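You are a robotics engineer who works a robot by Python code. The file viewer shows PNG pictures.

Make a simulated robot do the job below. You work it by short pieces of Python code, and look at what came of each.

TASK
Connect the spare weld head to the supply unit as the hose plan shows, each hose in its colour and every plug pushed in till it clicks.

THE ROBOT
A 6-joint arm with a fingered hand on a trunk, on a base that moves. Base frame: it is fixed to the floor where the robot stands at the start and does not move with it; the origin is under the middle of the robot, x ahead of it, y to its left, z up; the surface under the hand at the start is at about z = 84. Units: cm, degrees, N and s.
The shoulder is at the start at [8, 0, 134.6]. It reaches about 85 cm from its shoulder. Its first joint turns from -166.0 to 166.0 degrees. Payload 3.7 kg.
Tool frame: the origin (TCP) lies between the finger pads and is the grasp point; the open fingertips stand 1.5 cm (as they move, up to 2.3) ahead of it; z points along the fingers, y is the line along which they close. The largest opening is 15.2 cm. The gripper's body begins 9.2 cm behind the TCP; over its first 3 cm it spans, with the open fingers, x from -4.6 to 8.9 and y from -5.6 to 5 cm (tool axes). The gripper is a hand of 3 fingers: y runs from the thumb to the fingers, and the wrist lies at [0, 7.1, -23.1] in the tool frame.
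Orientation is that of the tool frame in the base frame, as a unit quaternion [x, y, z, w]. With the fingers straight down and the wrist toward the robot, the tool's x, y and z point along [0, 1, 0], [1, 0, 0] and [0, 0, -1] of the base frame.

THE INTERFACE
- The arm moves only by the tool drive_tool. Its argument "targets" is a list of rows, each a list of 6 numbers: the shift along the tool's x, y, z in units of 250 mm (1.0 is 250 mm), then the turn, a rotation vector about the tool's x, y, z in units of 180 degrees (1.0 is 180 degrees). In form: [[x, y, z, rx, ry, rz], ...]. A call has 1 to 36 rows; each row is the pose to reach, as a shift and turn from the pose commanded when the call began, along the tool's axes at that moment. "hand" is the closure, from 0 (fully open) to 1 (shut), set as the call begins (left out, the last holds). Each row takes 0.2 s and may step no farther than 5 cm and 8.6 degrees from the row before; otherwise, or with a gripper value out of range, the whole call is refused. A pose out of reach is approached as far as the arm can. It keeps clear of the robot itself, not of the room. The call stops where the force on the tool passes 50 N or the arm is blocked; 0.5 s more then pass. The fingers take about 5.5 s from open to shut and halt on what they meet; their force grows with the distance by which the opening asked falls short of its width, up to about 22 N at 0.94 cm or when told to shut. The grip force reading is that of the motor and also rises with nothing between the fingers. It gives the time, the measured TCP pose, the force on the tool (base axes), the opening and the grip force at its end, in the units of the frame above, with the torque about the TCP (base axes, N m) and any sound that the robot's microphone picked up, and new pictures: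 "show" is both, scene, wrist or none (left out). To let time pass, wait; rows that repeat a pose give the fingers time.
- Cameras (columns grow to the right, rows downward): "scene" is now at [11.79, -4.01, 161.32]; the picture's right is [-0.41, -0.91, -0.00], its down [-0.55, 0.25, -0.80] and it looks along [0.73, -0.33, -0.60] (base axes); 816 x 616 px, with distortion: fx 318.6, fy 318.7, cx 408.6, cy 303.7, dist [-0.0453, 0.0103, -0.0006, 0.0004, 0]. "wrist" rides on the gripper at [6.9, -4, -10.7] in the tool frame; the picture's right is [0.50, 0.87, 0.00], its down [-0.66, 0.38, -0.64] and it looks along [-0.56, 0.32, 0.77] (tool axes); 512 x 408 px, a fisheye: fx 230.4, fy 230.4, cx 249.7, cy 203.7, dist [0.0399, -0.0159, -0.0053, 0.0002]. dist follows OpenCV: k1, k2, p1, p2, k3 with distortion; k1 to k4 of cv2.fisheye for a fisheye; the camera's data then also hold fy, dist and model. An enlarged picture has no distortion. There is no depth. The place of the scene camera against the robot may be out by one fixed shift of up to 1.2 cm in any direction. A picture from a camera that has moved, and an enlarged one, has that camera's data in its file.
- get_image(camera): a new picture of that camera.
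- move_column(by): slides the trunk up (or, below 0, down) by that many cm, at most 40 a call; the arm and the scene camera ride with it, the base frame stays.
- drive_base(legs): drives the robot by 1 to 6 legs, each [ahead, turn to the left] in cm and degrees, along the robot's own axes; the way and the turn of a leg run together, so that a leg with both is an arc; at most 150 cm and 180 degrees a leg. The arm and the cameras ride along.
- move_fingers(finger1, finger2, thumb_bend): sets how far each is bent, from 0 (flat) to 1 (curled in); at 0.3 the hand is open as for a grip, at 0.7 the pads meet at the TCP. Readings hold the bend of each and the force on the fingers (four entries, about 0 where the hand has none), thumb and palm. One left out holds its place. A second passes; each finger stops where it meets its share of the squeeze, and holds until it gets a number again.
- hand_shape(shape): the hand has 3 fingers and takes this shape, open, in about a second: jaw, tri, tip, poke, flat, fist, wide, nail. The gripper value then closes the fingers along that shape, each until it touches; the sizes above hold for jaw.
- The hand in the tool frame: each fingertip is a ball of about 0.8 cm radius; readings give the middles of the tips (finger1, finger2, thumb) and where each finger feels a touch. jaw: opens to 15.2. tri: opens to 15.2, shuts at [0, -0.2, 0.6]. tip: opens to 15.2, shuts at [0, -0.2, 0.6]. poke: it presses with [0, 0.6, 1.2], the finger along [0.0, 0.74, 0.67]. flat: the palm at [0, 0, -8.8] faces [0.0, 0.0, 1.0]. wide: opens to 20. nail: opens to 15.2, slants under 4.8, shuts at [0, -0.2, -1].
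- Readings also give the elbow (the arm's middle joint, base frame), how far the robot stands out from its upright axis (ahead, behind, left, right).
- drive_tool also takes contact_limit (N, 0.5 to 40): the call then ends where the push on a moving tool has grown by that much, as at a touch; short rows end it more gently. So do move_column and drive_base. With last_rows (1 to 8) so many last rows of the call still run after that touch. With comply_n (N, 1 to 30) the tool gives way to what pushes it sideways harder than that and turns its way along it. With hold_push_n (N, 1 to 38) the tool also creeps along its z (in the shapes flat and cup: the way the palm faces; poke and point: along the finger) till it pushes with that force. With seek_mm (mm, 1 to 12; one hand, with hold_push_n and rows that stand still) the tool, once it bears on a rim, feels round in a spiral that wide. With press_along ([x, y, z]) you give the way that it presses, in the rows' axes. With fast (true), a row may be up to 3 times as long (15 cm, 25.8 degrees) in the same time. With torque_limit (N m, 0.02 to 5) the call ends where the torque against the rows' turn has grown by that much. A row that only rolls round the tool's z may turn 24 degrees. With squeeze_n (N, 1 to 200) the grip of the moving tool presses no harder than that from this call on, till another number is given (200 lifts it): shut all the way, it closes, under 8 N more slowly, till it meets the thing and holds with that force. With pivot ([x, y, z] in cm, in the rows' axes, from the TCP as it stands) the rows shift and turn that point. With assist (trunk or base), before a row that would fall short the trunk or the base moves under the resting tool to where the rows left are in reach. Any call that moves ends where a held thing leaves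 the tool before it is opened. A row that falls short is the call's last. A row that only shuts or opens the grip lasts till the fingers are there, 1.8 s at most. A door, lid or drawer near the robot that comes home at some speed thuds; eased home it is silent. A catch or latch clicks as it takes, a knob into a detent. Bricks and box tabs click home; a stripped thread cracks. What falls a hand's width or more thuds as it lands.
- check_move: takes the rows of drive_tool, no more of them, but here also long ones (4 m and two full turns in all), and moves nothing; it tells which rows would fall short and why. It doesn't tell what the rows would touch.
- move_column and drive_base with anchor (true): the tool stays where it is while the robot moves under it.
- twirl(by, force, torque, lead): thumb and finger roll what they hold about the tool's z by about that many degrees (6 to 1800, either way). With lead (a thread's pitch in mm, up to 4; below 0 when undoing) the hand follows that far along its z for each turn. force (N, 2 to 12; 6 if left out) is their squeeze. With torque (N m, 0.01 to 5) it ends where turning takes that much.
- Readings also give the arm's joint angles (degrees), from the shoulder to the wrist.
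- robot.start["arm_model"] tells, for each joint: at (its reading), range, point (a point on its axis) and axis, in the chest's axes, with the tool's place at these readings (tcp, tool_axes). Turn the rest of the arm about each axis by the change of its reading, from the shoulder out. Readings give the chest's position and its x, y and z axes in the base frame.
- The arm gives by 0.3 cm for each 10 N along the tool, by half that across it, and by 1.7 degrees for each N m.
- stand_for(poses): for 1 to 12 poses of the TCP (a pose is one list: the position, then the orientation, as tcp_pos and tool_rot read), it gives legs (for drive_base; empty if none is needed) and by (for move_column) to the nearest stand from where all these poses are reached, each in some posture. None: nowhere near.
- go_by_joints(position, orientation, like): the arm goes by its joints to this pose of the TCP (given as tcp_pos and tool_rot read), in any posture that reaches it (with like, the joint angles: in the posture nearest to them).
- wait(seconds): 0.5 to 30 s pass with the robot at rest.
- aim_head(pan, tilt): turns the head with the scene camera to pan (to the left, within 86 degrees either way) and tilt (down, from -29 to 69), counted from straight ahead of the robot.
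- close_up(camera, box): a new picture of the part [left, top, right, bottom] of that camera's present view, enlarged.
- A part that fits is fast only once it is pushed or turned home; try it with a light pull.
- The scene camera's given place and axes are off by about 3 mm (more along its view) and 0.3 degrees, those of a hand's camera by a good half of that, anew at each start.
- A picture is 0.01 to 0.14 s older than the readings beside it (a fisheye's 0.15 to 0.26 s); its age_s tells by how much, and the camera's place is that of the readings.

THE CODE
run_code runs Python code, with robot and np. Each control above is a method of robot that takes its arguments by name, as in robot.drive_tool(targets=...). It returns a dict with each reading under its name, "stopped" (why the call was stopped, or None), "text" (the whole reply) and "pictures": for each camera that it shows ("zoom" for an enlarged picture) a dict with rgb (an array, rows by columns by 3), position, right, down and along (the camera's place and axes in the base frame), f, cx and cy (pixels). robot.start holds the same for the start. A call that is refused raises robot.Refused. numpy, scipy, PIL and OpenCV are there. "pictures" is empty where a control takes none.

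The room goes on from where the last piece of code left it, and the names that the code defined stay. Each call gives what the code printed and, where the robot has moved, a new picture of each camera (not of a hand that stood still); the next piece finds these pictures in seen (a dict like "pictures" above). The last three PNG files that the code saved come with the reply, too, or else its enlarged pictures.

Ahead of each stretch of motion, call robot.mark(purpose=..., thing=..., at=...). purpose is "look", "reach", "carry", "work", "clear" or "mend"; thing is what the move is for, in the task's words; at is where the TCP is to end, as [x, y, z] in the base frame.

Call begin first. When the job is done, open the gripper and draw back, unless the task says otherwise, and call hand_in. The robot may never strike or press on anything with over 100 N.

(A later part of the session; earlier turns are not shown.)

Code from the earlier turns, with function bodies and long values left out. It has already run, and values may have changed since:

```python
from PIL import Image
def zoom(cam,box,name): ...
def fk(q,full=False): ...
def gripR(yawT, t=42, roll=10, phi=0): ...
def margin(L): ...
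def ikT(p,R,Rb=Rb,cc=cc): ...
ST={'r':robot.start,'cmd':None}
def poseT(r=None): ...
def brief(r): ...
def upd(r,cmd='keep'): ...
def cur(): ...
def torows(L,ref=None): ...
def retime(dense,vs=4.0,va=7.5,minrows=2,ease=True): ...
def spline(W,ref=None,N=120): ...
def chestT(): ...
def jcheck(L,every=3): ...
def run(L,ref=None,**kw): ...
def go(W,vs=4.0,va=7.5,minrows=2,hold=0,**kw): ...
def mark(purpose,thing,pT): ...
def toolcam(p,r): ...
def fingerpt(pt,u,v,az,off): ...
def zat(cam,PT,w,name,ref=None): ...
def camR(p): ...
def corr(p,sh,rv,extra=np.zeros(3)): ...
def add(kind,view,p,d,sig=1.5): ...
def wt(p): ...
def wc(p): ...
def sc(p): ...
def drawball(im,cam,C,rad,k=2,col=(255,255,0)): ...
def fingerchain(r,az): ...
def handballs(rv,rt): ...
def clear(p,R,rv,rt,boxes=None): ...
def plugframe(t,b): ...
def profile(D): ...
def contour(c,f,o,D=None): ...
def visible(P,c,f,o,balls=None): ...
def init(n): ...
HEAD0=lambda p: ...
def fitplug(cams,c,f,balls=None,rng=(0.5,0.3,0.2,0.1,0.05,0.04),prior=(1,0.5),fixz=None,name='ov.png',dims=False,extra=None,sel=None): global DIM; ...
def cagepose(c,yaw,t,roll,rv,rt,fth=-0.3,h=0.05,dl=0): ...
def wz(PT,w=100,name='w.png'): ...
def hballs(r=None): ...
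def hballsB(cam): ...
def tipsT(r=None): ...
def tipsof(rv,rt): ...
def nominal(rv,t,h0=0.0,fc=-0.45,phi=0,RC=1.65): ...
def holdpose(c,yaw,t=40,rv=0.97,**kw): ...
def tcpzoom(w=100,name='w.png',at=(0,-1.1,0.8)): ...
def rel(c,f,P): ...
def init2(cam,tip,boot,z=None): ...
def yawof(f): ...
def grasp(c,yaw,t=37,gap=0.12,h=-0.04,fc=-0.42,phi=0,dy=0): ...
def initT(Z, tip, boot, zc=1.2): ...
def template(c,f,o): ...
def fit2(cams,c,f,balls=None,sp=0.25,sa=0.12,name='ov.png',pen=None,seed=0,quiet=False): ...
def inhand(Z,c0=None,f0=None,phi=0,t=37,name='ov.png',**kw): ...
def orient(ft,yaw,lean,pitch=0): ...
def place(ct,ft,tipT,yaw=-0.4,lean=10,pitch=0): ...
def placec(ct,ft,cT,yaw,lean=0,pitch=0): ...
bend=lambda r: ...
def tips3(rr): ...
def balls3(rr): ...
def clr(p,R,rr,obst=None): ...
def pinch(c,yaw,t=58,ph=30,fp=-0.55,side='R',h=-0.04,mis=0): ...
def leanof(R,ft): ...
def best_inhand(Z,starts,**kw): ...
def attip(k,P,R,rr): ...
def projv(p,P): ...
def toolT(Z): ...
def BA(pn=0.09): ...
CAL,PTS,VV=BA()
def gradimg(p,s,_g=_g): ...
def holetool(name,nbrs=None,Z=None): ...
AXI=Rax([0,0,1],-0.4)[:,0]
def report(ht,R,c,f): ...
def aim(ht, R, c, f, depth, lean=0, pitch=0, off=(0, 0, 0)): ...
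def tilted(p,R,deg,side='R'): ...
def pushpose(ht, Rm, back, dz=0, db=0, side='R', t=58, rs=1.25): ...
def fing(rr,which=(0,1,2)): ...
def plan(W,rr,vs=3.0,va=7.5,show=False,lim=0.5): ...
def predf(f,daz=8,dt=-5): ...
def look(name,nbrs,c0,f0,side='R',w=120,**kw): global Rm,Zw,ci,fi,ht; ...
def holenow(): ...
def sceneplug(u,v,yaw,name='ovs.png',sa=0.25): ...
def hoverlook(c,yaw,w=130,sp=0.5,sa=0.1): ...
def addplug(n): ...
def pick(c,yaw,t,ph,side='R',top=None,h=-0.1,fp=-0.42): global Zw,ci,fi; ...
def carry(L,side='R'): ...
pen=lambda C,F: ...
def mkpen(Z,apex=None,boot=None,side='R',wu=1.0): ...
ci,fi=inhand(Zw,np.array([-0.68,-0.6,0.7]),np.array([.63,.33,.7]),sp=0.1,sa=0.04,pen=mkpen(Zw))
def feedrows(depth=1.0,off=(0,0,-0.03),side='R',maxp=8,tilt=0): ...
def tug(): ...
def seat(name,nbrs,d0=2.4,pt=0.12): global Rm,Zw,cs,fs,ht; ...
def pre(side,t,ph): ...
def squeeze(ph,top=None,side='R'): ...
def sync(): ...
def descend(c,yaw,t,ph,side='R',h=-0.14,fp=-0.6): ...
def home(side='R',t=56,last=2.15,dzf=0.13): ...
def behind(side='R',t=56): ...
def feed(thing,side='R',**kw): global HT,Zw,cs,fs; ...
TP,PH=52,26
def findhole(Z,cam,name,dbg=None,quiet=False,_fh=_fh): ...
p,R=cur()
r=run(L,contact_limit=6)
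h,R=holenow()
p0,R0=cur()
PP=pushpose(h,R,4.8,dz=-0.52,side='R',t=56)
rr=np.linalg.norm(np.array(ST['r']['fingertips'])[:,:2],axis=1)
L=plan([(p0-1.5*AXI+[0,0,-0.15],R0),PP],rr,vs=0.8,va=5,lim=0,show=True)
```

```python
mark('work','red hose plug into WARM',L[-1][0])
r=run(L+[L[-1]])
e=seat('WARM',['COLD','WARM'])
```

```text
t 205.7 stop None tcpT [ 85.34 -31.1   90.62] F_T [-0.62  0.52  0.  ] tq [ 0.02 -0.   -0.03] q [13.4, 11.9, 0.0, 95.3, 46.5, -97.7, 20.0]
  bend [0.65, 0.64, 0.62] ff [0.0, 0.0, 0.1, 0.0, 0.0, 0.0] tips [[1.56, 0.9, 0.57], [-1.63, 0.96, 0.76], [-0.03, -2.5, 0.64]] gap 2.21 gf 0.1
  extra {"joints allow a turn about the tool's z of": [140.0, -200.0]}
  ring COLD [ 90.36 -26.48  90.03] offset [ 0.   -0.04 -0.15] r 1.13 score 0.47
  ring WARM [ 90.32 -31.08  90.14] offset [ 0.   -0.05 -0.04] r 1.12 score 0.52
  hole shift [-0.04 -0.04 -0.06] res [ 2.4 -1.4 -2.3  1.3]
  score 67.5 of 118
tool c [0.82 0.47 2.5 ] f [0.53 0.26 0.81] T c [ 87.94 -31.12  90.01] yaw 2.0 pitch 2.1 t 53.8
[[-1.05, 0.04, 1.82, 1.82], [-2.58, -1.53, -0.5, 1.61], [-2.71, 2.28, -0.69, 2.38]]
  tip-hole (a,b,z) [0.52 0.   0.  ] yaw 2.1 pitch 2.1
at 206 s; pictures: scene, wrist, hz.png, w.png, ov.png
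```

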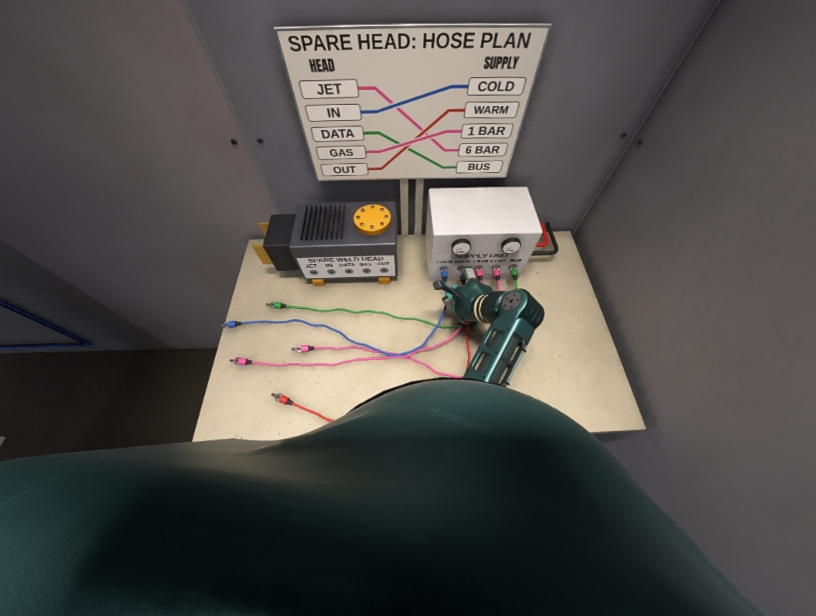

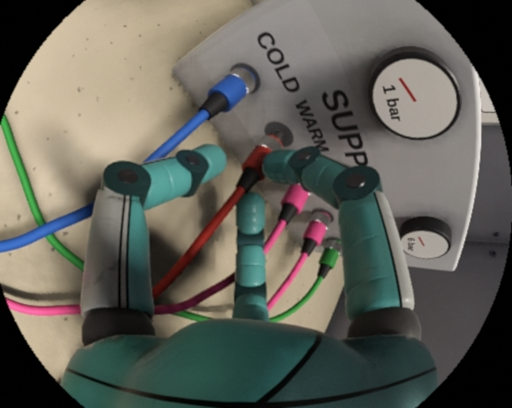

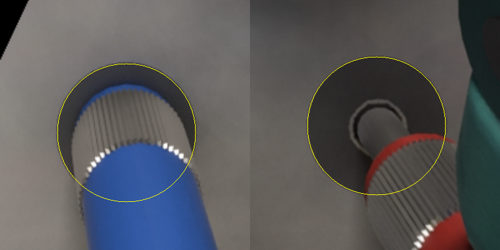

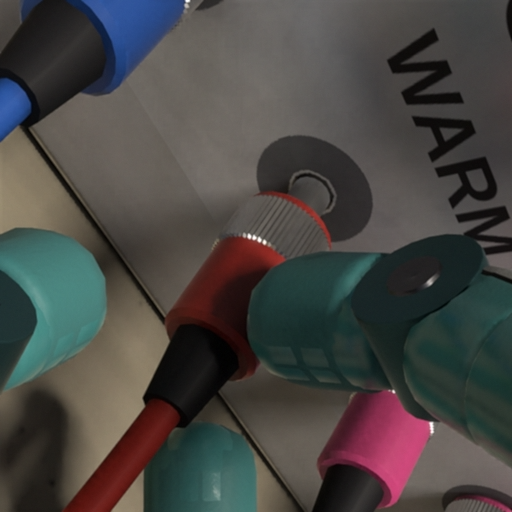

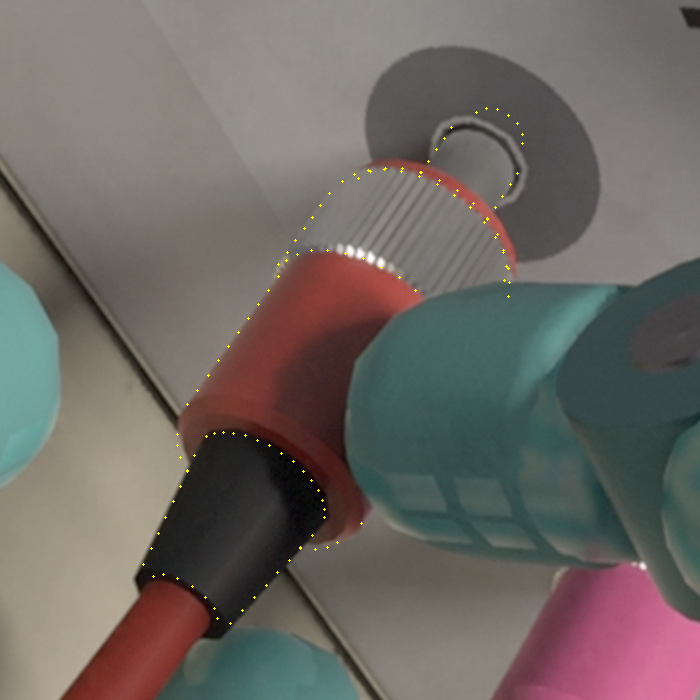

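```python
r=home();print(r['text'][-300:] if 'heard' in r['text'] else 'no sound')
```

```text
boot [-4.83 -0.19 -0.2 ]
t 207.0 stop None tcpT [ 85.36 -31.13  90.62] F_T [-0.08 -0.35 -0.1 ] tq [0.01 0.   0.01] q [13.4, 12.0, 0.0, 95.2, 46.5, -97.8, 20.0]
  bend [0.65, 0.67, 0.68] ff [0.1, 1.1, 0.0, 0.1, 1.1, 0.1] tips [[1.56, 0.9, 0.57], [-1.1, 0.72, 0.67], [0.05, -1.32, 0.71]] gap 1.15 gf 0.6
  extra {'mean force': [-0.3, 0.1, 0.14], 'touch': [None, [-0.83, -0.03, 0.75], [-0.3, -0.67, 0.73]]}
t 209.9 stop None tcpT [ 86.81 -31.03  91.2 ] F_T [-19.63  -1.43   1.  ] tq [-0.06  0.16 -0.14] q [11.3, 15.1, 0.0, 92.2, 45.2, -97.1, 21.7]
  bend [0.65, 0.67, 0.67] ff [0.0, 16.3, 0.1, 0.0, 5.1, 0.1] tips [[1.56, 0.9, 0.57], [-1.25, 0.68, 0.39], [-0.02, -1.19, 0.59]] gap 1.1 gf 10.5
  extra {'touch': [None, [-0.85, 0.6, 1.09], [-0.02, -0.77, 0.93]], "joints allow a turn about the tool's z of": [140.0, -200.0], 'heard': 'snap'}
00.0]
trunk travel left (down, up): [-70.6, 13.4]
robot x, y, heading: [23.08, -23.6, -40.7]
stands out: [61.7, 26.8, 30.4, 30.4]
chest position: [22.65, -23.52, 134.61]
chest axes: [[0.7568, -0.6537, 0.0038], [0.6537, 0.7568, 0.0019], [-0.0041, 0.0011, 1.0]]
head pan, tilt: [18.1, 59.0]
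heard: snap
at 210 s; pictures: scene, wrist, w0.png, w1.png
```

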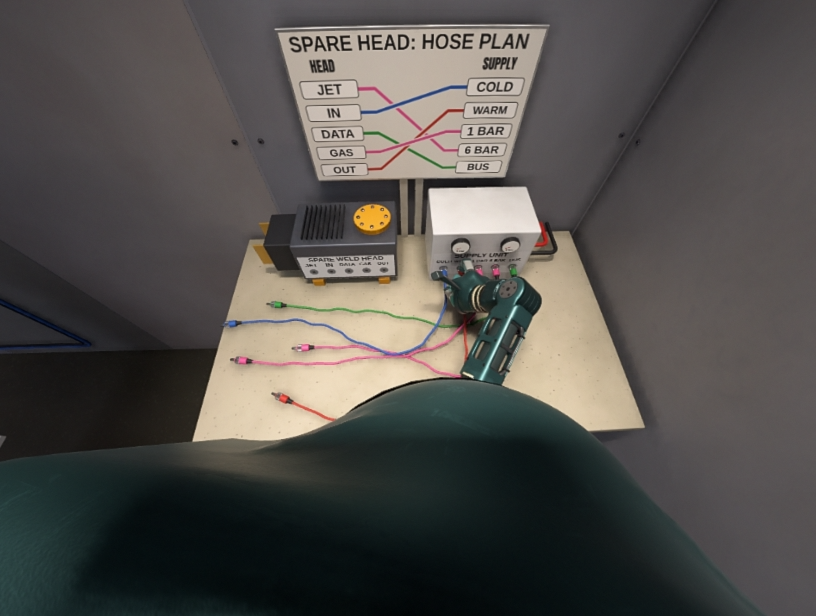

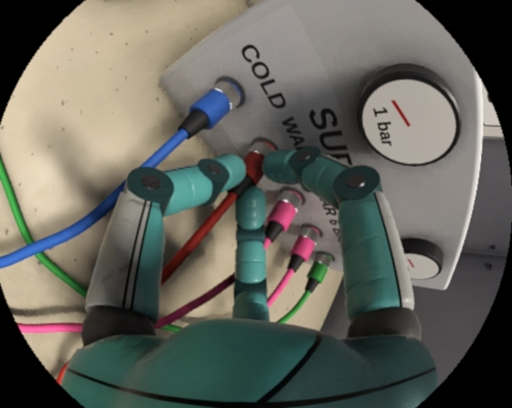

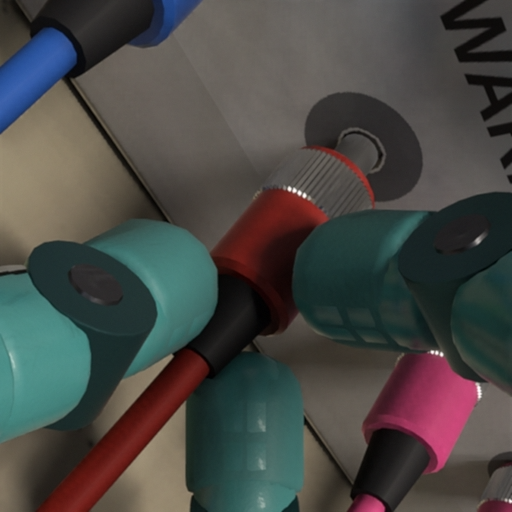

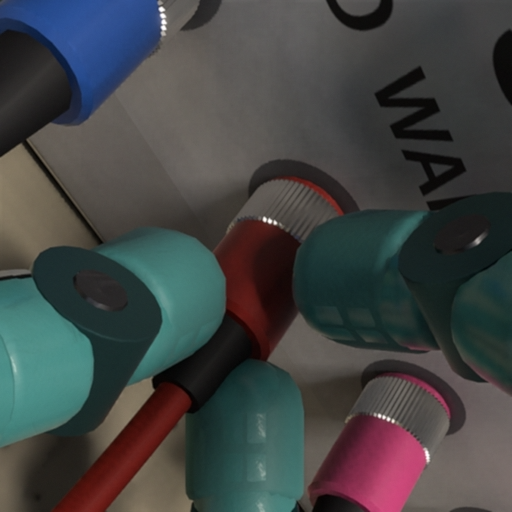

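```python
r=tug();addplug('WARM');ST['busy']=None
LP={}
for n,(u,v,y) in dict(green=(275,305,90),blue=(232,324,100),p1=(303,349,93),p2=(240,361,85),red=(283,399,65)).items():
    LP[n]=sceneplug(u,v,y,name=f'o_{n}.png')
Image.fromarray(np.concatenate([np.asarray(Image.open(f'o_{n}.png').resize((350,350))) for n in LP],1)).save('all.png')
zoom('scene',[190,230,510,450],'s.png')
```

```text
t 211.3 stop stopped in row 5: the held thing left the tool; the commanded pose is now the measured one tcpT [ 86.12 -31.09  91.13] F_T [-0.02 -1.39 -0.4 ] tq [ 0.    0.   -0.03] q [12.4, 13.6, 0.0, 94.2, 46.0, -97.7, 20.5]
  bend [0.65, 0.67, 0.68] ff [0.1, 1.5, 0.1, 0.0, 0.3, 0.1] tips [[1.56, 0.9, 0.57], [-1.28, 0.68, 0.7], [0.03, -1.33, 0.69]] gap 1.16 gf 0.7
  extra {'touch': [None, [-0.81, 0.07, 0.82], None], "joints allow a turn about the tool's z of": [140.0, -200.0], 'stopped in row 5': 'the held thing left the tool; the commanded pose is now the measured one'}
  score 97.8 of 144
[84.13 18.17 84.97] 82.12019312018154
  score 89.6 of 144
[78.81 29.22 84.97] 95.71358751086177
  score 101.7 of 144
[71.4   9.4  84.97] 91.28934558444737
  score 98.3 of 142
[68.59 24.11 84.97] 82.73082183974536
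  score 100.7 of 144
[59.23 12.69 84.97] 66.18588561929627
at 211 s; pictures: scene, wrist, o_red.png, all.png, s.png
```

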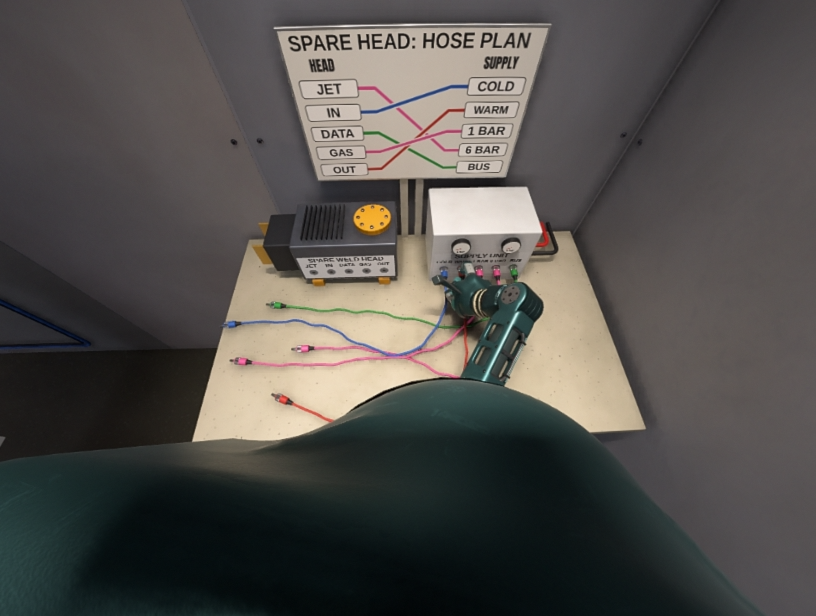

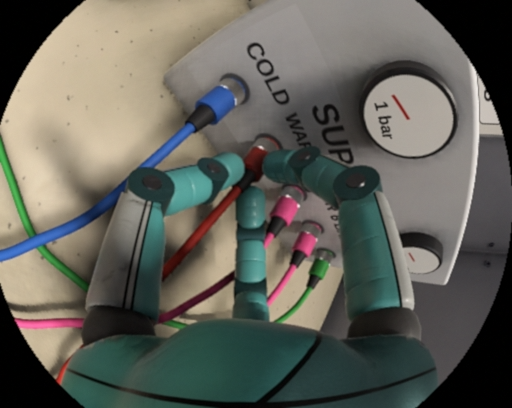

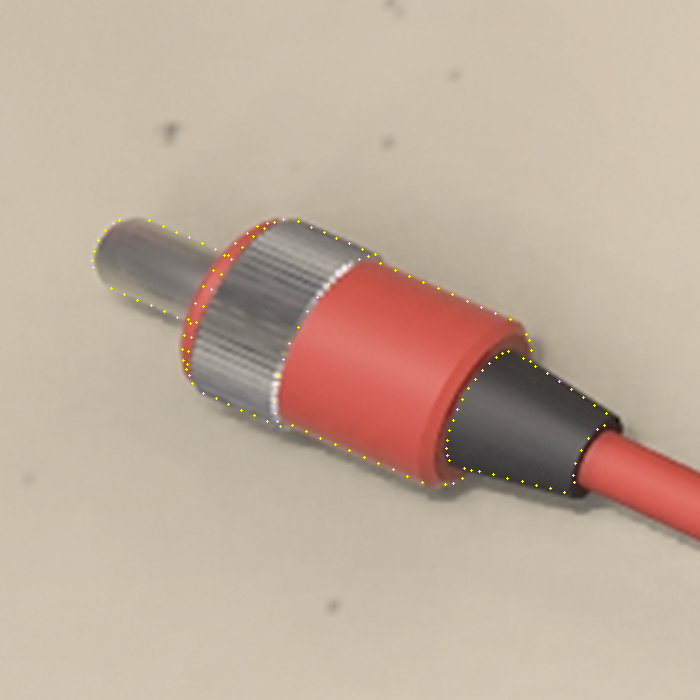

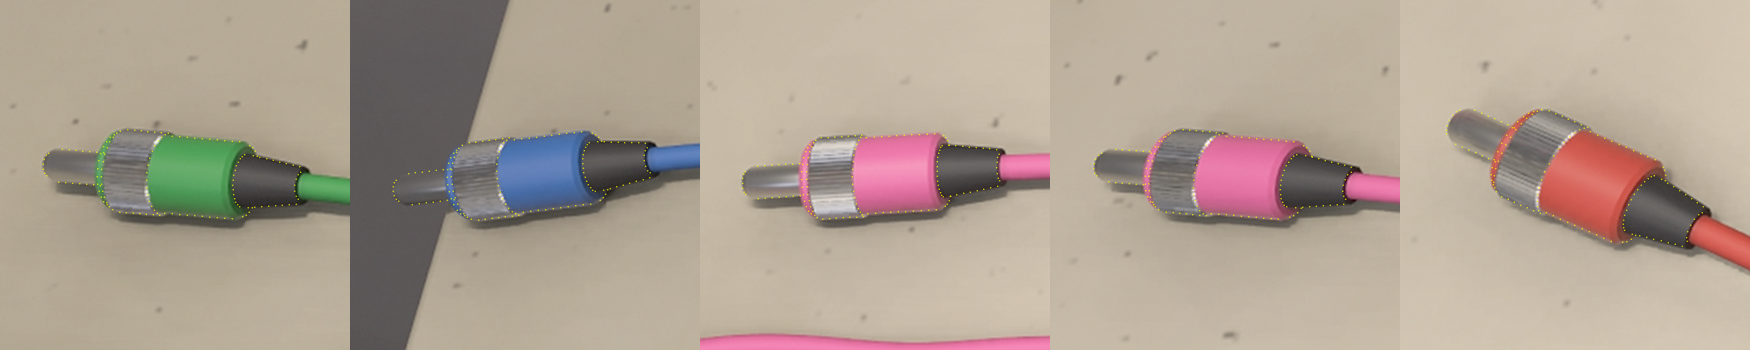

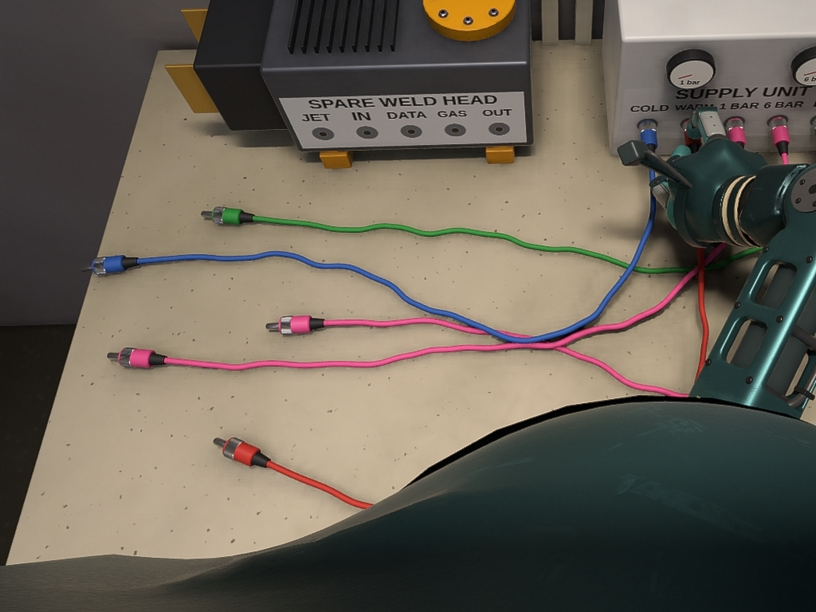

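```python
sync()
Rb_,cc_=chestT();print(cc_)
DEST=dict(green='DATA',blue='IN',p1='JET',p2='GAS',red='OUT')
for phi in (30,150,270):
  for dz in (-8,0,10):
    print('phi',phi,'dz',dz)
    for n,(c,y) in LP.items():
        R=gripR(y,t=47,roll=0,phi=phi);q,D=ikT(c+[0,0,1],R,Rb_,cc_+[0,0,dz])
        R2=gripR(0,t=50,roll=0,phi=phi);q2,D2=ikT(PTS[DEST[n]]+[-3.5,0,1],R2,Rb_,cc_+[0,0,dz])
        el=(Rb_@fk(q,True)[2][2]+cc_+[0,0,dz])
        print('  ',n,q.round(),round(D,1),el.round(),'|',q2.round(),round(D2,1))
```

```text
sync [ 0.14  0.05 -0.07] to measured [ 0.14  0.05 -0.07]
[ 30.16 -14.14 134.51]
phi 30 dz -8
   green [ -42.   49.    0.   43.   37. -110.   -7.] 58.7 [ 64.  -7. 107.] | [-36.  16.   0. 114.  26. -95.  70.] 39.3
   blue [-54.  63.   0.  13.  35. -99. -18.] 62.5 [ 64.   1. 114.] | [-43.  18.   0. 111.  22. -91.  75.] 40.6
   p1 [ -37.   23.    0.   91.   44. -136.   -3.] 47.5 [ 54. -12.  97.] | [-49.  21.   0. 106.  18. -88.  79.] 42.4
   p2 [ -57.   26.    0.   87.   45. -117.   19.] 49.0 [52. -6. 97.] | [-28.  15.   0. 116.  30. -98.  66.] 38.5
   red [ -54.   -3.    0.  127.   47. -116.   37.] 33.8 [ 39. -16.  92.] | [ -20.   14.    0.  117.   35. -101.   61.] 38.2
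phi 30 dz 0
   green [-42.  55.   0.  13.  35. -91. -22.] 62.2 [ 66.  -6. 118.] | [-36.  11.   0. 103.  26. -80.  63.] 43.5
   blue [-54.  57.   0.  13.  34. -93. -22.] 65.8 [ 63.  -0. 119.] | [-43.  13.   0.  99.  23. -76.  68.] 44.7
   p1 [ -37.   21.    0.   77.   35. -124.  -16.] 51.7 [ 53. -12. 104.] | [-49.  16.   0.  95.  19. -73.  74.] 46.4
   p2 [ -57.   24.    0.   72.   41. -104.    7.] 53.1 [ 52.  -7. 105.] | [-28.   9.   0. 105.  30. -84.  57.] 42.7
   red [ -54.   -7.    0.  113.   42. -103.   24.] 39.5 [ 37. -17. 100.] | [-20.   8.   0. 106.  34. -87.  51.] 42.5
phi 30 dz 10
   green [-42.  48.   0.  13.  35. -85. -26.] 67.6 [ 63.  -7. 124.] | [-36.   9.   0.  83.  30. -61.  52.] 50.1
   blue [-54.  50.   0.  13.  34. -87. -26.] 71.0 [ 61.  -1. 125.] | [-43.  12.   0.  79.  26. -57.  59.] 51.1
   p1 [ -37.   26.    0.   47.   29. -102.  -30.] 58.1 [ 55. -12. 115.] | [-49.  15.   0.  74.  23. -53.  65.] 52.6
   p2 [-57.  31.   0.  38.  39. -83. -11.] 59.4 [ 54.  -5. 117.] | [-28.   7.   0.  85.  33. -65.  45.] 49.4
   red [-54.  -6.   0.  91.  41. -87.   9.] 47.6 [ 37. -17. 110.] | [-20.   7.   0.  86.  36. -70.  39.] 49.2
phi 150 dz -8
   green [-50.  27.   0.  85.  -4. -72. -98.] 49.4 [54. -8. 98.] | [ -53.   23.    0.  102.  -48. -114.  -37.] 43.8
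   blue [ -61.   34.    0.   73.   -2.  -66. -101.] 52.9 [ 54.  -3. 100.] | [ -58.   27.    0.   95.  -48. -115.  -31.] 46.2
   p1 [ -43.    5.    0.  118.    7.  -83. -112.] 37.6 [ 44. -14.  93.] | [ -62.   32.    0.   87.  -48. -116.  -25.] 49.0
   p2 [-70.  14.   0. 106. -17. -83. -82.] 42.2 [45. -8. 94.] | [ -47.   20.    0.  108.  -46. -112.  -42.] 41.7
   red [-82.  -9.   0. 134. -32. -97. -62.] 30.9 [ 37. -19.  92.] | [ -40.   17.    0.  112.  -44. -110.  -47.] 40.1
phi 150 dz 0
   green [-50.  25.   0.  71.  -5. -55. -97.] 53.5 [ 53.  -8. 105.] | [ -53.   19.    0.   91.  -44. -103.  -25.] 47.6
   blue [ -61.   34.    0.   56.   -3.  -49. -100.] 56.7 [ 54.  -3. 108.] | [ -58.   23.    0.   84.  -44. -105.  -20.] 49.9
   p1 [ -43.    1.    0.  105.    7.  -66. -115.] 42.8 [ 42. -15. 100.] | [ -62.   29.    0.   75.  -44. -105.  -14.] 52.4
   p2 [-70.  10.   0.  93. -18. -67. -77.] 46.9 [ 44. -10. 102.] | [ -47.   15.    0.   97.  -43. -101.  -31.] 45.7
   red [-82. -14.   0. 120. -32. -81. -52.] 37.0 [ 35. -21. 101.] | [-40.  12.   0. 101. -41. -98. -36.] 44.2
phi 150 dz 10
   green [-50.  33.   0.  35.  -8. -27. -92.] 59.7 [ 56.  -6. 118.] | [-53.  18.   0.  70. -42. -87. -10.] 53.7
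   blue [-61.  44.   0.  13.  -7. -17. -95.] 62.6 [ 58.   0. 122.] | [-58.  24.   0.  61. -42. -88.  -4.] 55.7
   p1 [ -43.    2.    0.   82.    9.  -44. -118.] 50.4 [ 42. -15. 111.] | [-62.  31.   0.  48. -42. -87.   3.] 58.0
   p2 [-70.  12.   0.  69. -23. -46. -67.] 53.9 [ 44.  -9. 112.] | [-47.  14.   0.  76. -42. -85. -16.] 52.0
   red [-82. -13.   0.  97. -37. -63. -39.] 45.6 [ 36. -21. 110.] | [-40.  11.   0.  81. -41. -81. -22.] 50.7
phi 270 dz -8
   green [-38.  28.   0.  66.  85. -65.  96.] 54.6 [ 56. -11.  98.] | [ -50.    4.    0.  111.  -53.  -38. -134.] 40.4
   blue [-50.  38.   0.  47.  89. -66.  87.] 58.1 [ 58.  -5. 102.] | [ -57.    8.    0.  106.  -61.  -43. -127.] 42.4
   p1 [-28.   8.   0.  97.  85. -85. 105.] 45.7 [ 46. -16.  93.] | [ -62.   13.    0.   99.  -67.  -47. -121.] 44.7
   p2 [-55.   8.   0.  97.  73. -51. 112.] 45.5 [ 44. -12.  93.] | [ -42.    1.    0.  115.  -42.  -33. -143.] 38.9
   red [-58. -23.   0. 127.  62. -33. 121.] 34.0 [ 30. -23.  94.] | [ -33.   -1.    0.  118.  -27.  -29. -156.] 37.9
phi 270 dz 0
   green [-38.  34.   0.  38.  95. -65.  71.] 59.3 [ 58. -10. 108.] | [ -50.    2.    0.   96.  -76.  -30. -106.] 45.9
   blue [-50.  47.   0.  13. 100. -68.  59.] 62.6 [ 61.  -3. 114.] | [ -57.    6.    0.   91.  -81.  -37. -102.] 47.7
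   p1 [-28.   9.   0.  79.  87. -83.  88.] 51.3 [ 46. -16. 101.] | [-62.  11.   0.  84. -84. -42. -98.] 49.8
   p2 [-55.   8.   0.  79.  88. -48.  89.] 51.2 [ 44. -12. 101.] | [ -42.   -1.    0.  100.  -70.  -23. -112.] 44.6
   red [-58. -22.   0. 109.  90. -29.  88.] 41.3 [ 30. -23. 102.] | [ -33.   -4.    0.  102.  -57.  -15. -124.] 43.7
phi 270 dz 10
   green [-38.  38.   0.  13. 104. -69.  49.] 66.2 [ 60. -10. 120.] | [ -50.    5.    0.   69. -115.  -33.  -61.] 53.7
   blue [-50.  40.   0.  13. 102. -69.  52.] 69.2 [ 59.  -5. 121.] | [ -57.   10.    0.   63. -111.  -39.  -63.] 55.2
   p1 [-28.  18.   0.  40.  91. -83.  58.] 59.1 [ 52. -15. 113.] | [ -62.   17.    0.   54. -110.  -46.  -62.] 57.1
   p2 [-55.  18.   0.  41. 112. -53.  53.] 59.0 [ 49.  -9. 113.] | [ -42.    2.    0.   74. -122.  -26.  -55.] 52.6
   red [-58. -16.   0.  81. 124. -35.  49.] 50.6 [ 33. -21. 111.] | [ -33.   -1.    0.   77. -137.  -19.  -42.] 51.8
at 211 s; pictures: scene, wrist
```

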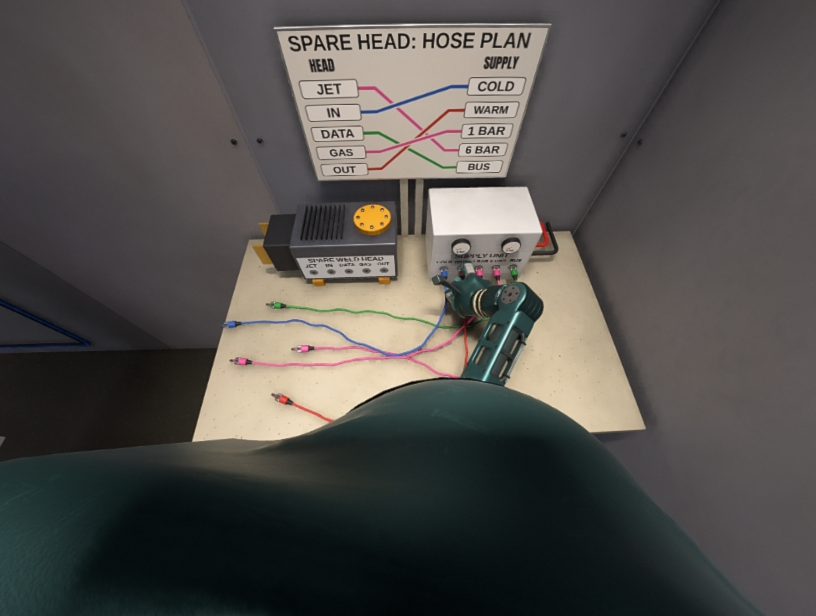

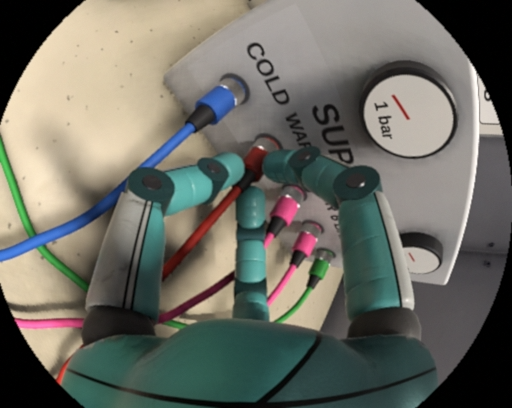

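```python
print(TP,PH)
cp,yp=LP['red'];ro=pre('R',TP,PH);print(ro)
pG,RG,_=pinch(cp,yp,TP,PH,fp=-0.5,h=-0.1,side='R')
p,R=cur()
W=[(p+[-1.6,0,2.8],R),([77,-21,97],gripR(14,t=55,roll=0,phi=29)),([64,2,95],gripR(48,t=53,roll=0,phi=27)),(pG+[0,0,3.5],RG),(pG+[0,0,1.6],RG)]
L=plan(W,ro,vs=4,show=True,lim=0.2);print(ST['ok'])
print(robot.check_move(targets=torows(L))['text'])
```

```text
52 26
[np.float64(1.4976836978842707), np.float64(1.801707868085186), np.float64(2.2599252280044917)]
rows 17 box ['bootWARM', 0.57, 29] row 0 table 1.46 q4 135.0 q5 47.0 55.0 q6 -120.0 -100.0 q7 22.0 31.0 D 45.2 elbow 100 dq 8.0
[ 85.59 -31.04  92.44] [  13.   13.    0.   98.   47. -100.   23.] ['bootWARM', 0.57, 29, 6.2]
[ 83.59 -30.71  94.62] [  14.   11.    0.  105.   48. -106.   26.] ['bootWARM', 2.99, 29, 8.38]
[ 81.18 -28.08  95.97] [  14.    8.    0.  113.   50. -111.   28.] ['gauge1', 5.56, 14, 9.74]
[ 79.25 -24.84  96.68] [  12.    6.    0.  118.   52. -114.   29.] ['bootCOLD', 7.38, 29, 10.46]
[ 77.34 -21.53  96.99] [  10.    3.    0.  123.   54. -117.   30.] ['bootCOLD', 9.47, 29, 10.78]
[ 75.25 -18.3   96.97] [   8.   -0.    0.  127.   55. -119.   30.] ['bootCOLD', 12.32, 29, 10.77]
[ 73.24 -15.03  96.85] [   4.   -3.    0.  130.   55. -120.   29.] ['head', 15.08, 14, 10.65]
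[ 71.3  -11.71  96.64] [  -0.   -6.    0.  132.   55. -120.   29.] ['head', 17.06, 14, 10.46]
[69.42 -8.37 96.36] [  -5.   -9.    0.  134.   55. -120.   29.] ['head', 18.99, 14, 10.19]
[67.6 -5.  96. ] [ -12.  -11.    0.  135.   54. -119.   30.] ['head', 20.87, 14, 9.83]
[65.83 -1.62 95.56] [ -19.  -12.    0.  135.   53. -117.   30.] ['head', 22.7, 14, 9.4]
[64.11  1.78 95.04] [ -27.  -12.    0.  135.   52. -114.   31.] ['head', 24.45, 29, 8.89]
[62.48  5.18 94.32] [ -35.  -12.    0.  133.   51. -112.   31.] ['head', 25.94, 24, 8.18]
[60.95  8.52 93.19] [ -42.  -10.    0.  129.   50. -110.   31.] ['head', 27.13, 24, 7.06]
[59.61 11.5  91.22] [ -48.   -9.    0.  123.   49. -107.   28.] ['head', 27.87, 48, 5.09]
[59.3  12.21 88.87] [ -50.   -9.    0.  118.   48. -103.   24.] ['head', 27.32, 48, 2.74]
[59.3  12.21 87.59] [ -50.  -10.    0.  116.   47. -101.   22.] ['head', 27.14, 48, 1.46]
False
would fall short: row 5, 6, 7, 8, 9, 10, 11, 12 (row 5: joint 5 at its end (1 is at the shoulder); short by 1.9 cm and 3.0 degrees; another posture of the arm reaches the last pose; with assist the robot looks for a place from which the rows are in reach)
fingertips at the last pose, as now bent (base frame): [[61.0, -8.2, 88.5], [60.7, -10.0, 86.5], [59.1, -8.2, 86.6]]
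at 211 s; pictures: scene, wrist
```

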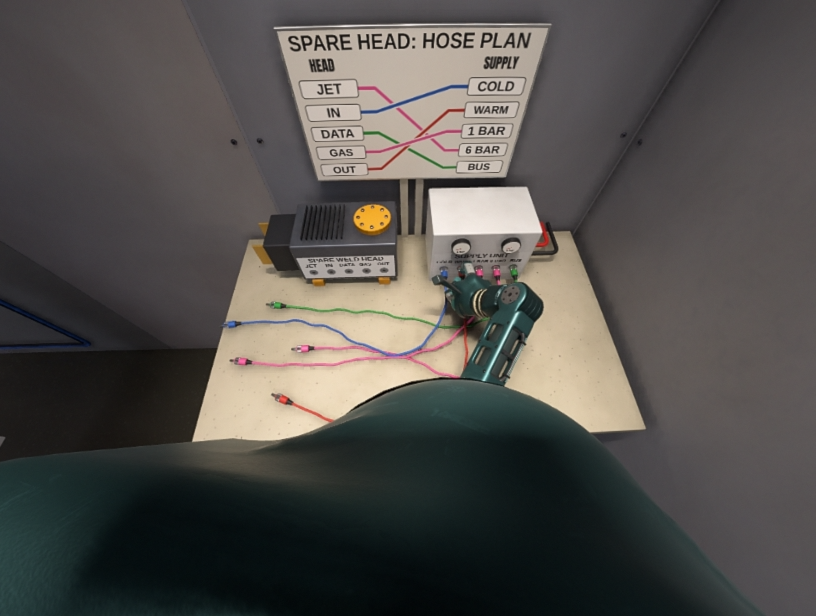

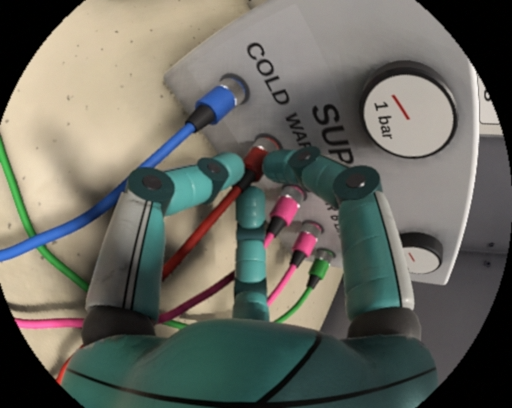

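```python
W=[(p+[-1.6,0,2.8],R),([78,-21,95.5],gripR(4,t=56,roll=0,phi=29)),([65,2,93.5],gripR(41,t=54,roll=0,phi=27)),(pG+[0,0,3.5],RG),(pG+[0,0,1.6],RG)]
L=plan(W,ro,vs=4,lim=0.2);print(ST['ok'])
tx=robot.check_move(targets=torows(L))['text'];print(tx)
if ST['ok'] and 'would fall short' not in tx:
    mark('clear','red hose plug in WARM',W[0][0]);fing(ro)
    mark('reach','free plug of the red hose',pG);r=run(L+[L[-1]])
    cp,yp=hoverlook(cp,yp)
```

```text
rows 17 box ['bootWARM', 0.56, 29] row 0 table 1.46 q4 135.0 q5 47.0 49.0 q6 -106.0 -100.0 q7 22.0 36.0 D 45.2 elbow 100 dq 8.0
True
every row is in reach
fingertips at the last pose, as now bent (base frame): [[61.0, -8.2, 88.5], [60.7, -10.0, 86.5], [59.1, -8.2, 86.6]]
t 212.2 stop None tcpT [ 86.11 -31.05  91.11] F_T [-1.02  0.15 -0.2 ] tq [ 0.02  0.02 -0.03] q [12.4, 13.5, 0.0, 94.2, 46.0, -97.7, 20.5]
  bend [0.66, 0.64, 0.62] ff [0.1, 0.1, 0.0, 0.1, 0.0, 0.0] tips [[1.42, 0.77, 0.59], [-1.67, 1.0, 0.6], [0.03, -2.26, 0.61]] gap 1.86 gf 0.1
  extra {'mean force': [-0.17, -0.14, -0.09]}
t 216.3 stop None tcpT [59.28 12.21 87.49] F_T [ 0.68 -0.39 -1.2 ] tq [-0.01  0.02  0.02] q [-49.4, -9.7, 0.0, 115.5, 47.2, -101.3, 21.6]
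  bend [0.66, 0.64, 0.62] ff [0.1, 0.1, 0.0, 0.0, 0.1, 0.1] tips [[1.42, 0.77, 0.59], [-1.67, 1.0, 0.6], [0.03, -2.26, 0.61]] gap 1.91 gf 0.0
  extra {"joints allow a turn about the tool's z of": [140.0, -200.0]}
  score 78.1 of 114
tool c [-1.58 -1.02  1.66] f [0.56 0.28 0.78] T c [59.14 12.44 85.  ] yaw 66.0 pitch 0.5 t 51.5
[[1.33, -0.29, 3.39, 3.4], [-0.32, -1.86, 1.29, 2.26], [-0.26, 1.82, 1.35, 2.27]]
  plug (command frame) [59.28 12.48 84.92] yaw 66.0
at 216 s; pictures: scene, wrist, w.png, ov.png
```

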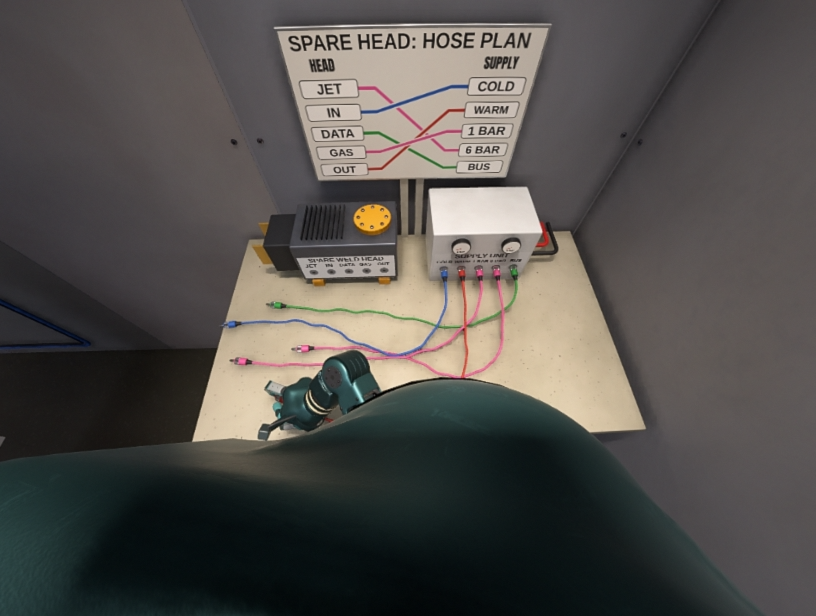

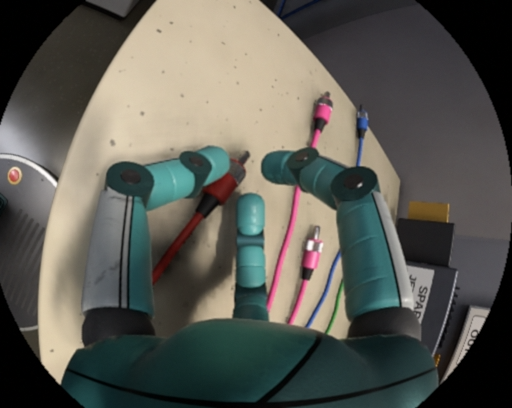

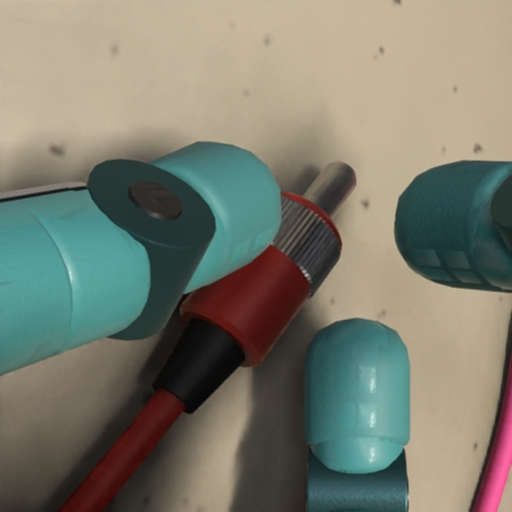

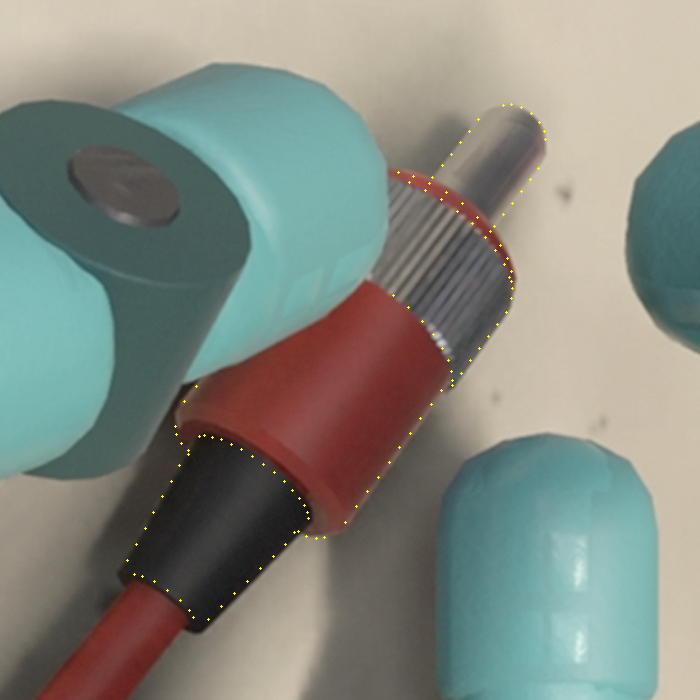

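```python
zoom('scene',[400,240,560,400],'s.png')
ok=pick(cp,yp,TP,PH,'R',h=-0.04,fp=-0.55);print(ok)
p,R=cur();fe=predf(fi,0,-5)
W=[(p+[0,0,1.8],R),placec(ci,fi,[63,12.5,91],42,lean=4),placec(ci,fe,[73,3,94],12,lean=4),placec(ci,fe,[80,-8,93],2,lean=4,pitch=2),place(ci,fe,PTS['OUT']+[-2.8,0,0.6],lean=4,pitch=4),place(ci,fe,PTS['OUT']+[-1,0,0],lean=4,pitch=4)]
L=plan(W,ro,vs=2.6,va=6,show=True);print(ST['ok'],leanof(R,fi))
```

```text
t 218.0 stop None tcpT [59.3  11.91 86.09] F_T [0.29 0.64 3.5 ] tq [ 0.06  0.01 -0.03] q [-49.0, -10.2, 0.0, 112.8, 46.9, -99.3, 18.9]
  bend [0.66, 0.64, 0.62] ff [0.0, 1.0, 0.0, 0.0, 3.1, 0.0] tips [[1.42, 0.77, 0.59], [-1.6, 0.91, 0.59], [0.03, -2.26, 0.61]] gap 1.91 gf 1.6
  extra {'touch': [None, [-2.43, 0.76, 1.1], [-0.47, -2.5, 1.52]], "joints allow a turn about the tool's z of": [140.0, -200.0]}
t 219.3 stop None tcpT [59.2  12.01 86.  ] F_T [-0.65  0.61  2.2 ] tq [ 0.04  0.   -0.02] q [-48.9, -10.1, 0.0, 112.7, 46.8, -99.3, 18.9]
  bend [0.66, 0.66, 0.64] ff [0.0, 1.6, 0.1, 0.0, 2.1, 0.0] tips [[1.42, 0.77, 0.59], [-1.36, 0.7, 0.57], [-0.04, -1.88, 0.67]] gap 1.58 gf 2.0
  extra {'mean force': [-0.76, 0.08, 3.0], 'touch': [None, [-1.57, 0.4, 0.87], [-0.39, -1.89, 1.18]]}
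  score 68.8 of 108
tool c [-0.34 -0.46  0.92] f [0.54 0.29 0.79] T c [59.12 12.49 85.03] yaw 64.8 pitch -0.4 t 52.5
[[1.04, -0.3, 1.89, 1.91], [-0.48, -1.51, -0.1, 1.51], [-0.45, 1.39, -0.13, 1.4]]
True
rows 21 box ['head', 2.15, 14] row 20 table 0.94 q4 131.0 q5 23.0 47.0 q6 -102.0 -85.0 q7 21.0 71.0 D 41.6 elbow 100 dq 7.0
[59.33 11.95 87.07] [ -49.  -10.    0.  115.   47. -101.   21.] ['head', 27.11, 48, 0.94]
[59.55 11.96 89.06] [ -50.  -10.    0.  119.   47. -102.   26.] ['head', 27.81, 48, 2.92]
[60.33 12.01 90.25] [-53. -11.   0. 123.  44. -98.  32.] ['head', 27.78, 24, 4.05]
[61.16 12.05 90.97] [-56. -11.   0. 126.  39. -94.  39.] ['head', 27.28, 24, 4.71]
[62.09 12.08 91.57] [-60. -11.   0. 127.  35. -90.  46.] ['head', 26.44, 29, 5.26]
[63.29 12.04 92.26] [-62. -10.   0. 128.  30. -88.  53.] ['head', 25.32, 14, 5.93]
[64.76 11.35 93.  ] [-63.  -9.   0. 129.  26. -88.  59.] ['head', 23.71, 14, 6.67]
[66.41 10.01 93.69] [-62.  -7.   0. 130.  24. -89.  64.] ['head', 21.95, 14, 7.37]
[68.14  8.23 94.27] [-59.  -6.   0. 131.  23. -92.  68.] ['head', 20.14, 14, 7.96]
[69.79  6.32 94.69] [-56.  -5.   0. 131.  23. -94.  70.] ['head', 18.42, 9, 8.38]
[71.41  4.36 94.95] [-52.  -3.   0. 131.  23. -95.  71.] ['head', 16.73, 9, 8.64]
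[73.02  2.38 95.02] [-48.  -3.   0. 130.  23. -95.  71.] ['head', 15.09, 9, 8.71]
[74.39  0.22 94.95] [-44.  -3.   0. 130.  24. -95.  69.] ['head', 13.72, 9, 8.64]
[75.59 -2.04 94.81] [-39.  -3.   0. 129.  25. -95.  67.] ['head', 12.53, 9, 8.5]
[76.79 -4.29 94.61] [-35.  -2.   0. 128.  26. -95.  65.] ['head', 11.34, 9, 8.29]
[78.14 -6.44 94.34] [-31.  -2.   0. 126.  28. -95.  62.] ['head', 10.01, 9, 8.02]
[79.81 -8.34 93.97] [-27.  -0.   0. 124.  29. -94.  60.] ['head', 8.35, 14, 7.65]
[81.61 -9.92 93.07] [-24.   1.   0. 120.  29. -91.  57.] ['head', 6.57, 14, 6.75]
[ 83.64 -10.91  91.92] [-23.   3.   0. 114.  30. -87.  54.] ['head', 4.55, 14, 5.6]
[ 85.22 -10.97  91.3 ] [-22.   5.   0. 110.  30. -86.  53.] ['head', 2.96, 14, 4.98]
[ 86.04 -10.97  91.05] [-22.   6.   0. 108.  30. -85.  52.] ['head', 2.15, 14, 4.73]
True -1.950165220378003
at 219 s; pictures: scene, wrist, s.png, w0.png, ov0.png
```

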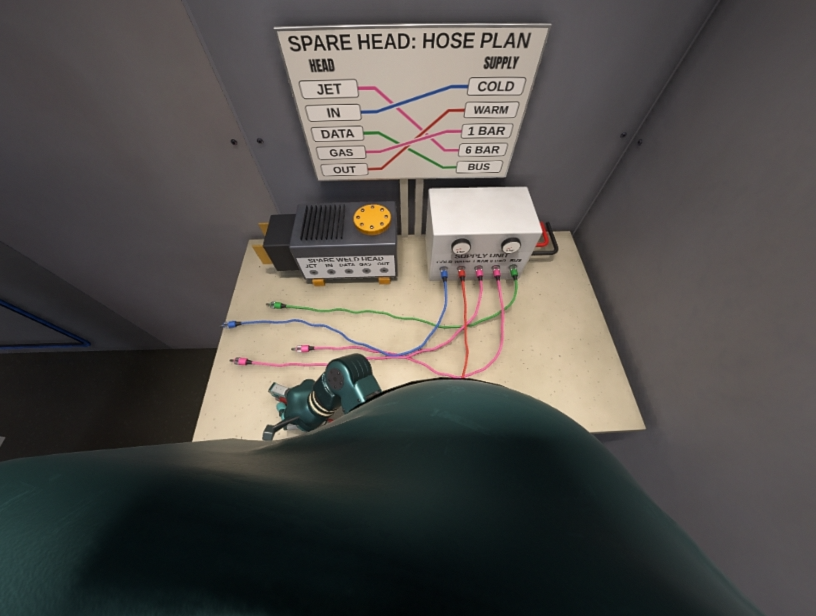

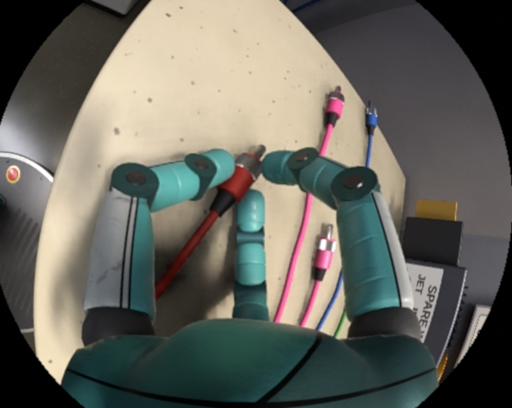

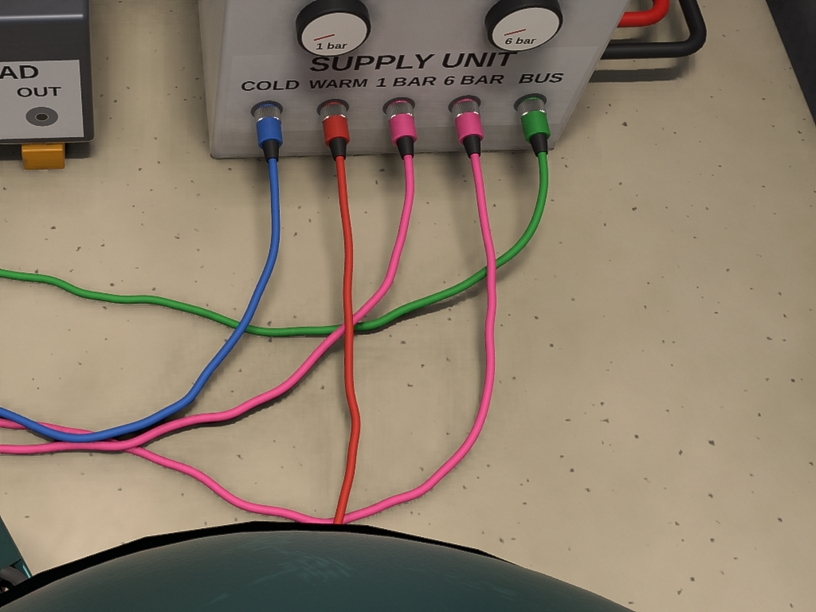

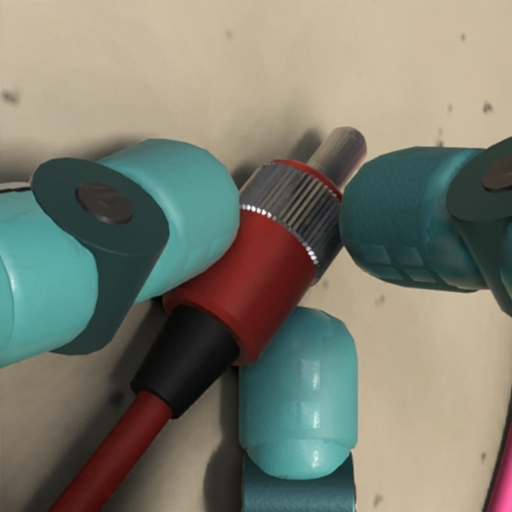

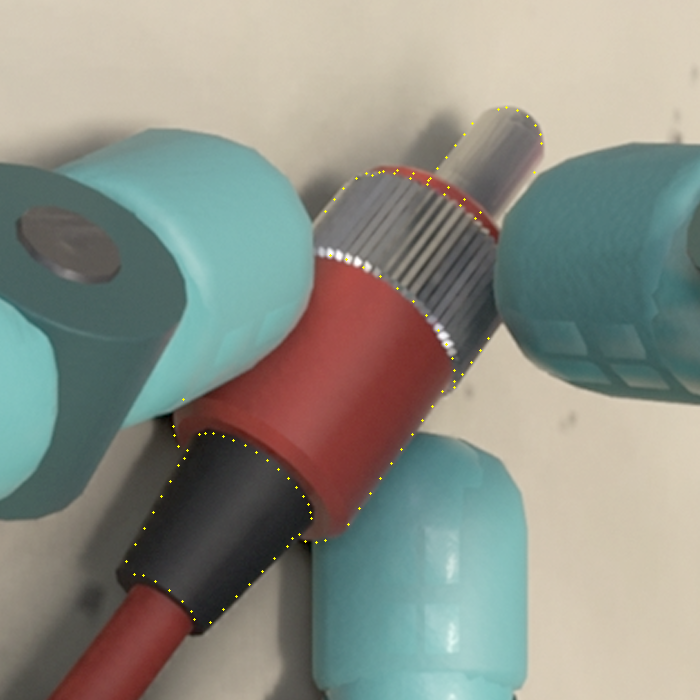

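```python
mark('carry','red hose plug to OUT',L[-1][0]);carry(L)
look('OUT',['GAS','OUT'],ci,fe)
```

```text
t 224.3 stop None tcpT [ 85.94 -10.9   91.03] F_T [ 0.67 -0.07 -0.5 ] tq [ 0.   -0.04  0.02] q [-22.3, 6.0, 0.0, 108.0, 29.6, -85.4, 52.1]
  bend [0.66, 0.65, 0.65] ff [0.0, 1.7, 0.0, 0.0, 1.7, 0.1] tips [[1.42, 0.77, 0.59], [-1.49, 0.91, 0.77], [-0.07, -1.85, 0.55]] gap 1.47 gf 1.5
  extra {'touch': [None, [-1.16, 0.3, 0.69], [-0.29, -1.18, 0.76]], "joints allow a turn about the tool's z of": [90.0, -240.0]}
  hole GAS [90.39 -6.21 90.2 ] offset [ 0.    0.01 -0.06] r 0.37 score 1.16
  hole OUT [ 90.36 -10.7   90.2 ] offset [ 0.    0.12 -0.06] r 0.37 score 1.17
  hole shift [ 0.15 -0.01 -0.21] res [-0.6 -1.   0.7  1.2]
  score 65.6 of 105
tool c [-0.24 -0.38  0.94] f [0.72 0.37 0.59] T c [ 86.42 -10.75  90.12] yaw 1.8 pitch 15.1 t 36.0
[[1.42, -0.12, 1.48, 1.48], [-0.52, -1.72, -0.01, 1.72], [-0.65, 1.38, -0.12, 1.39]]
  tip-hole (a,b,z) [-1.24  0.11  0.71] yaw 1.7 pitch 15.1
at 224 s; pictures: scene, wrist, hz.png, w.png, ov.png
```

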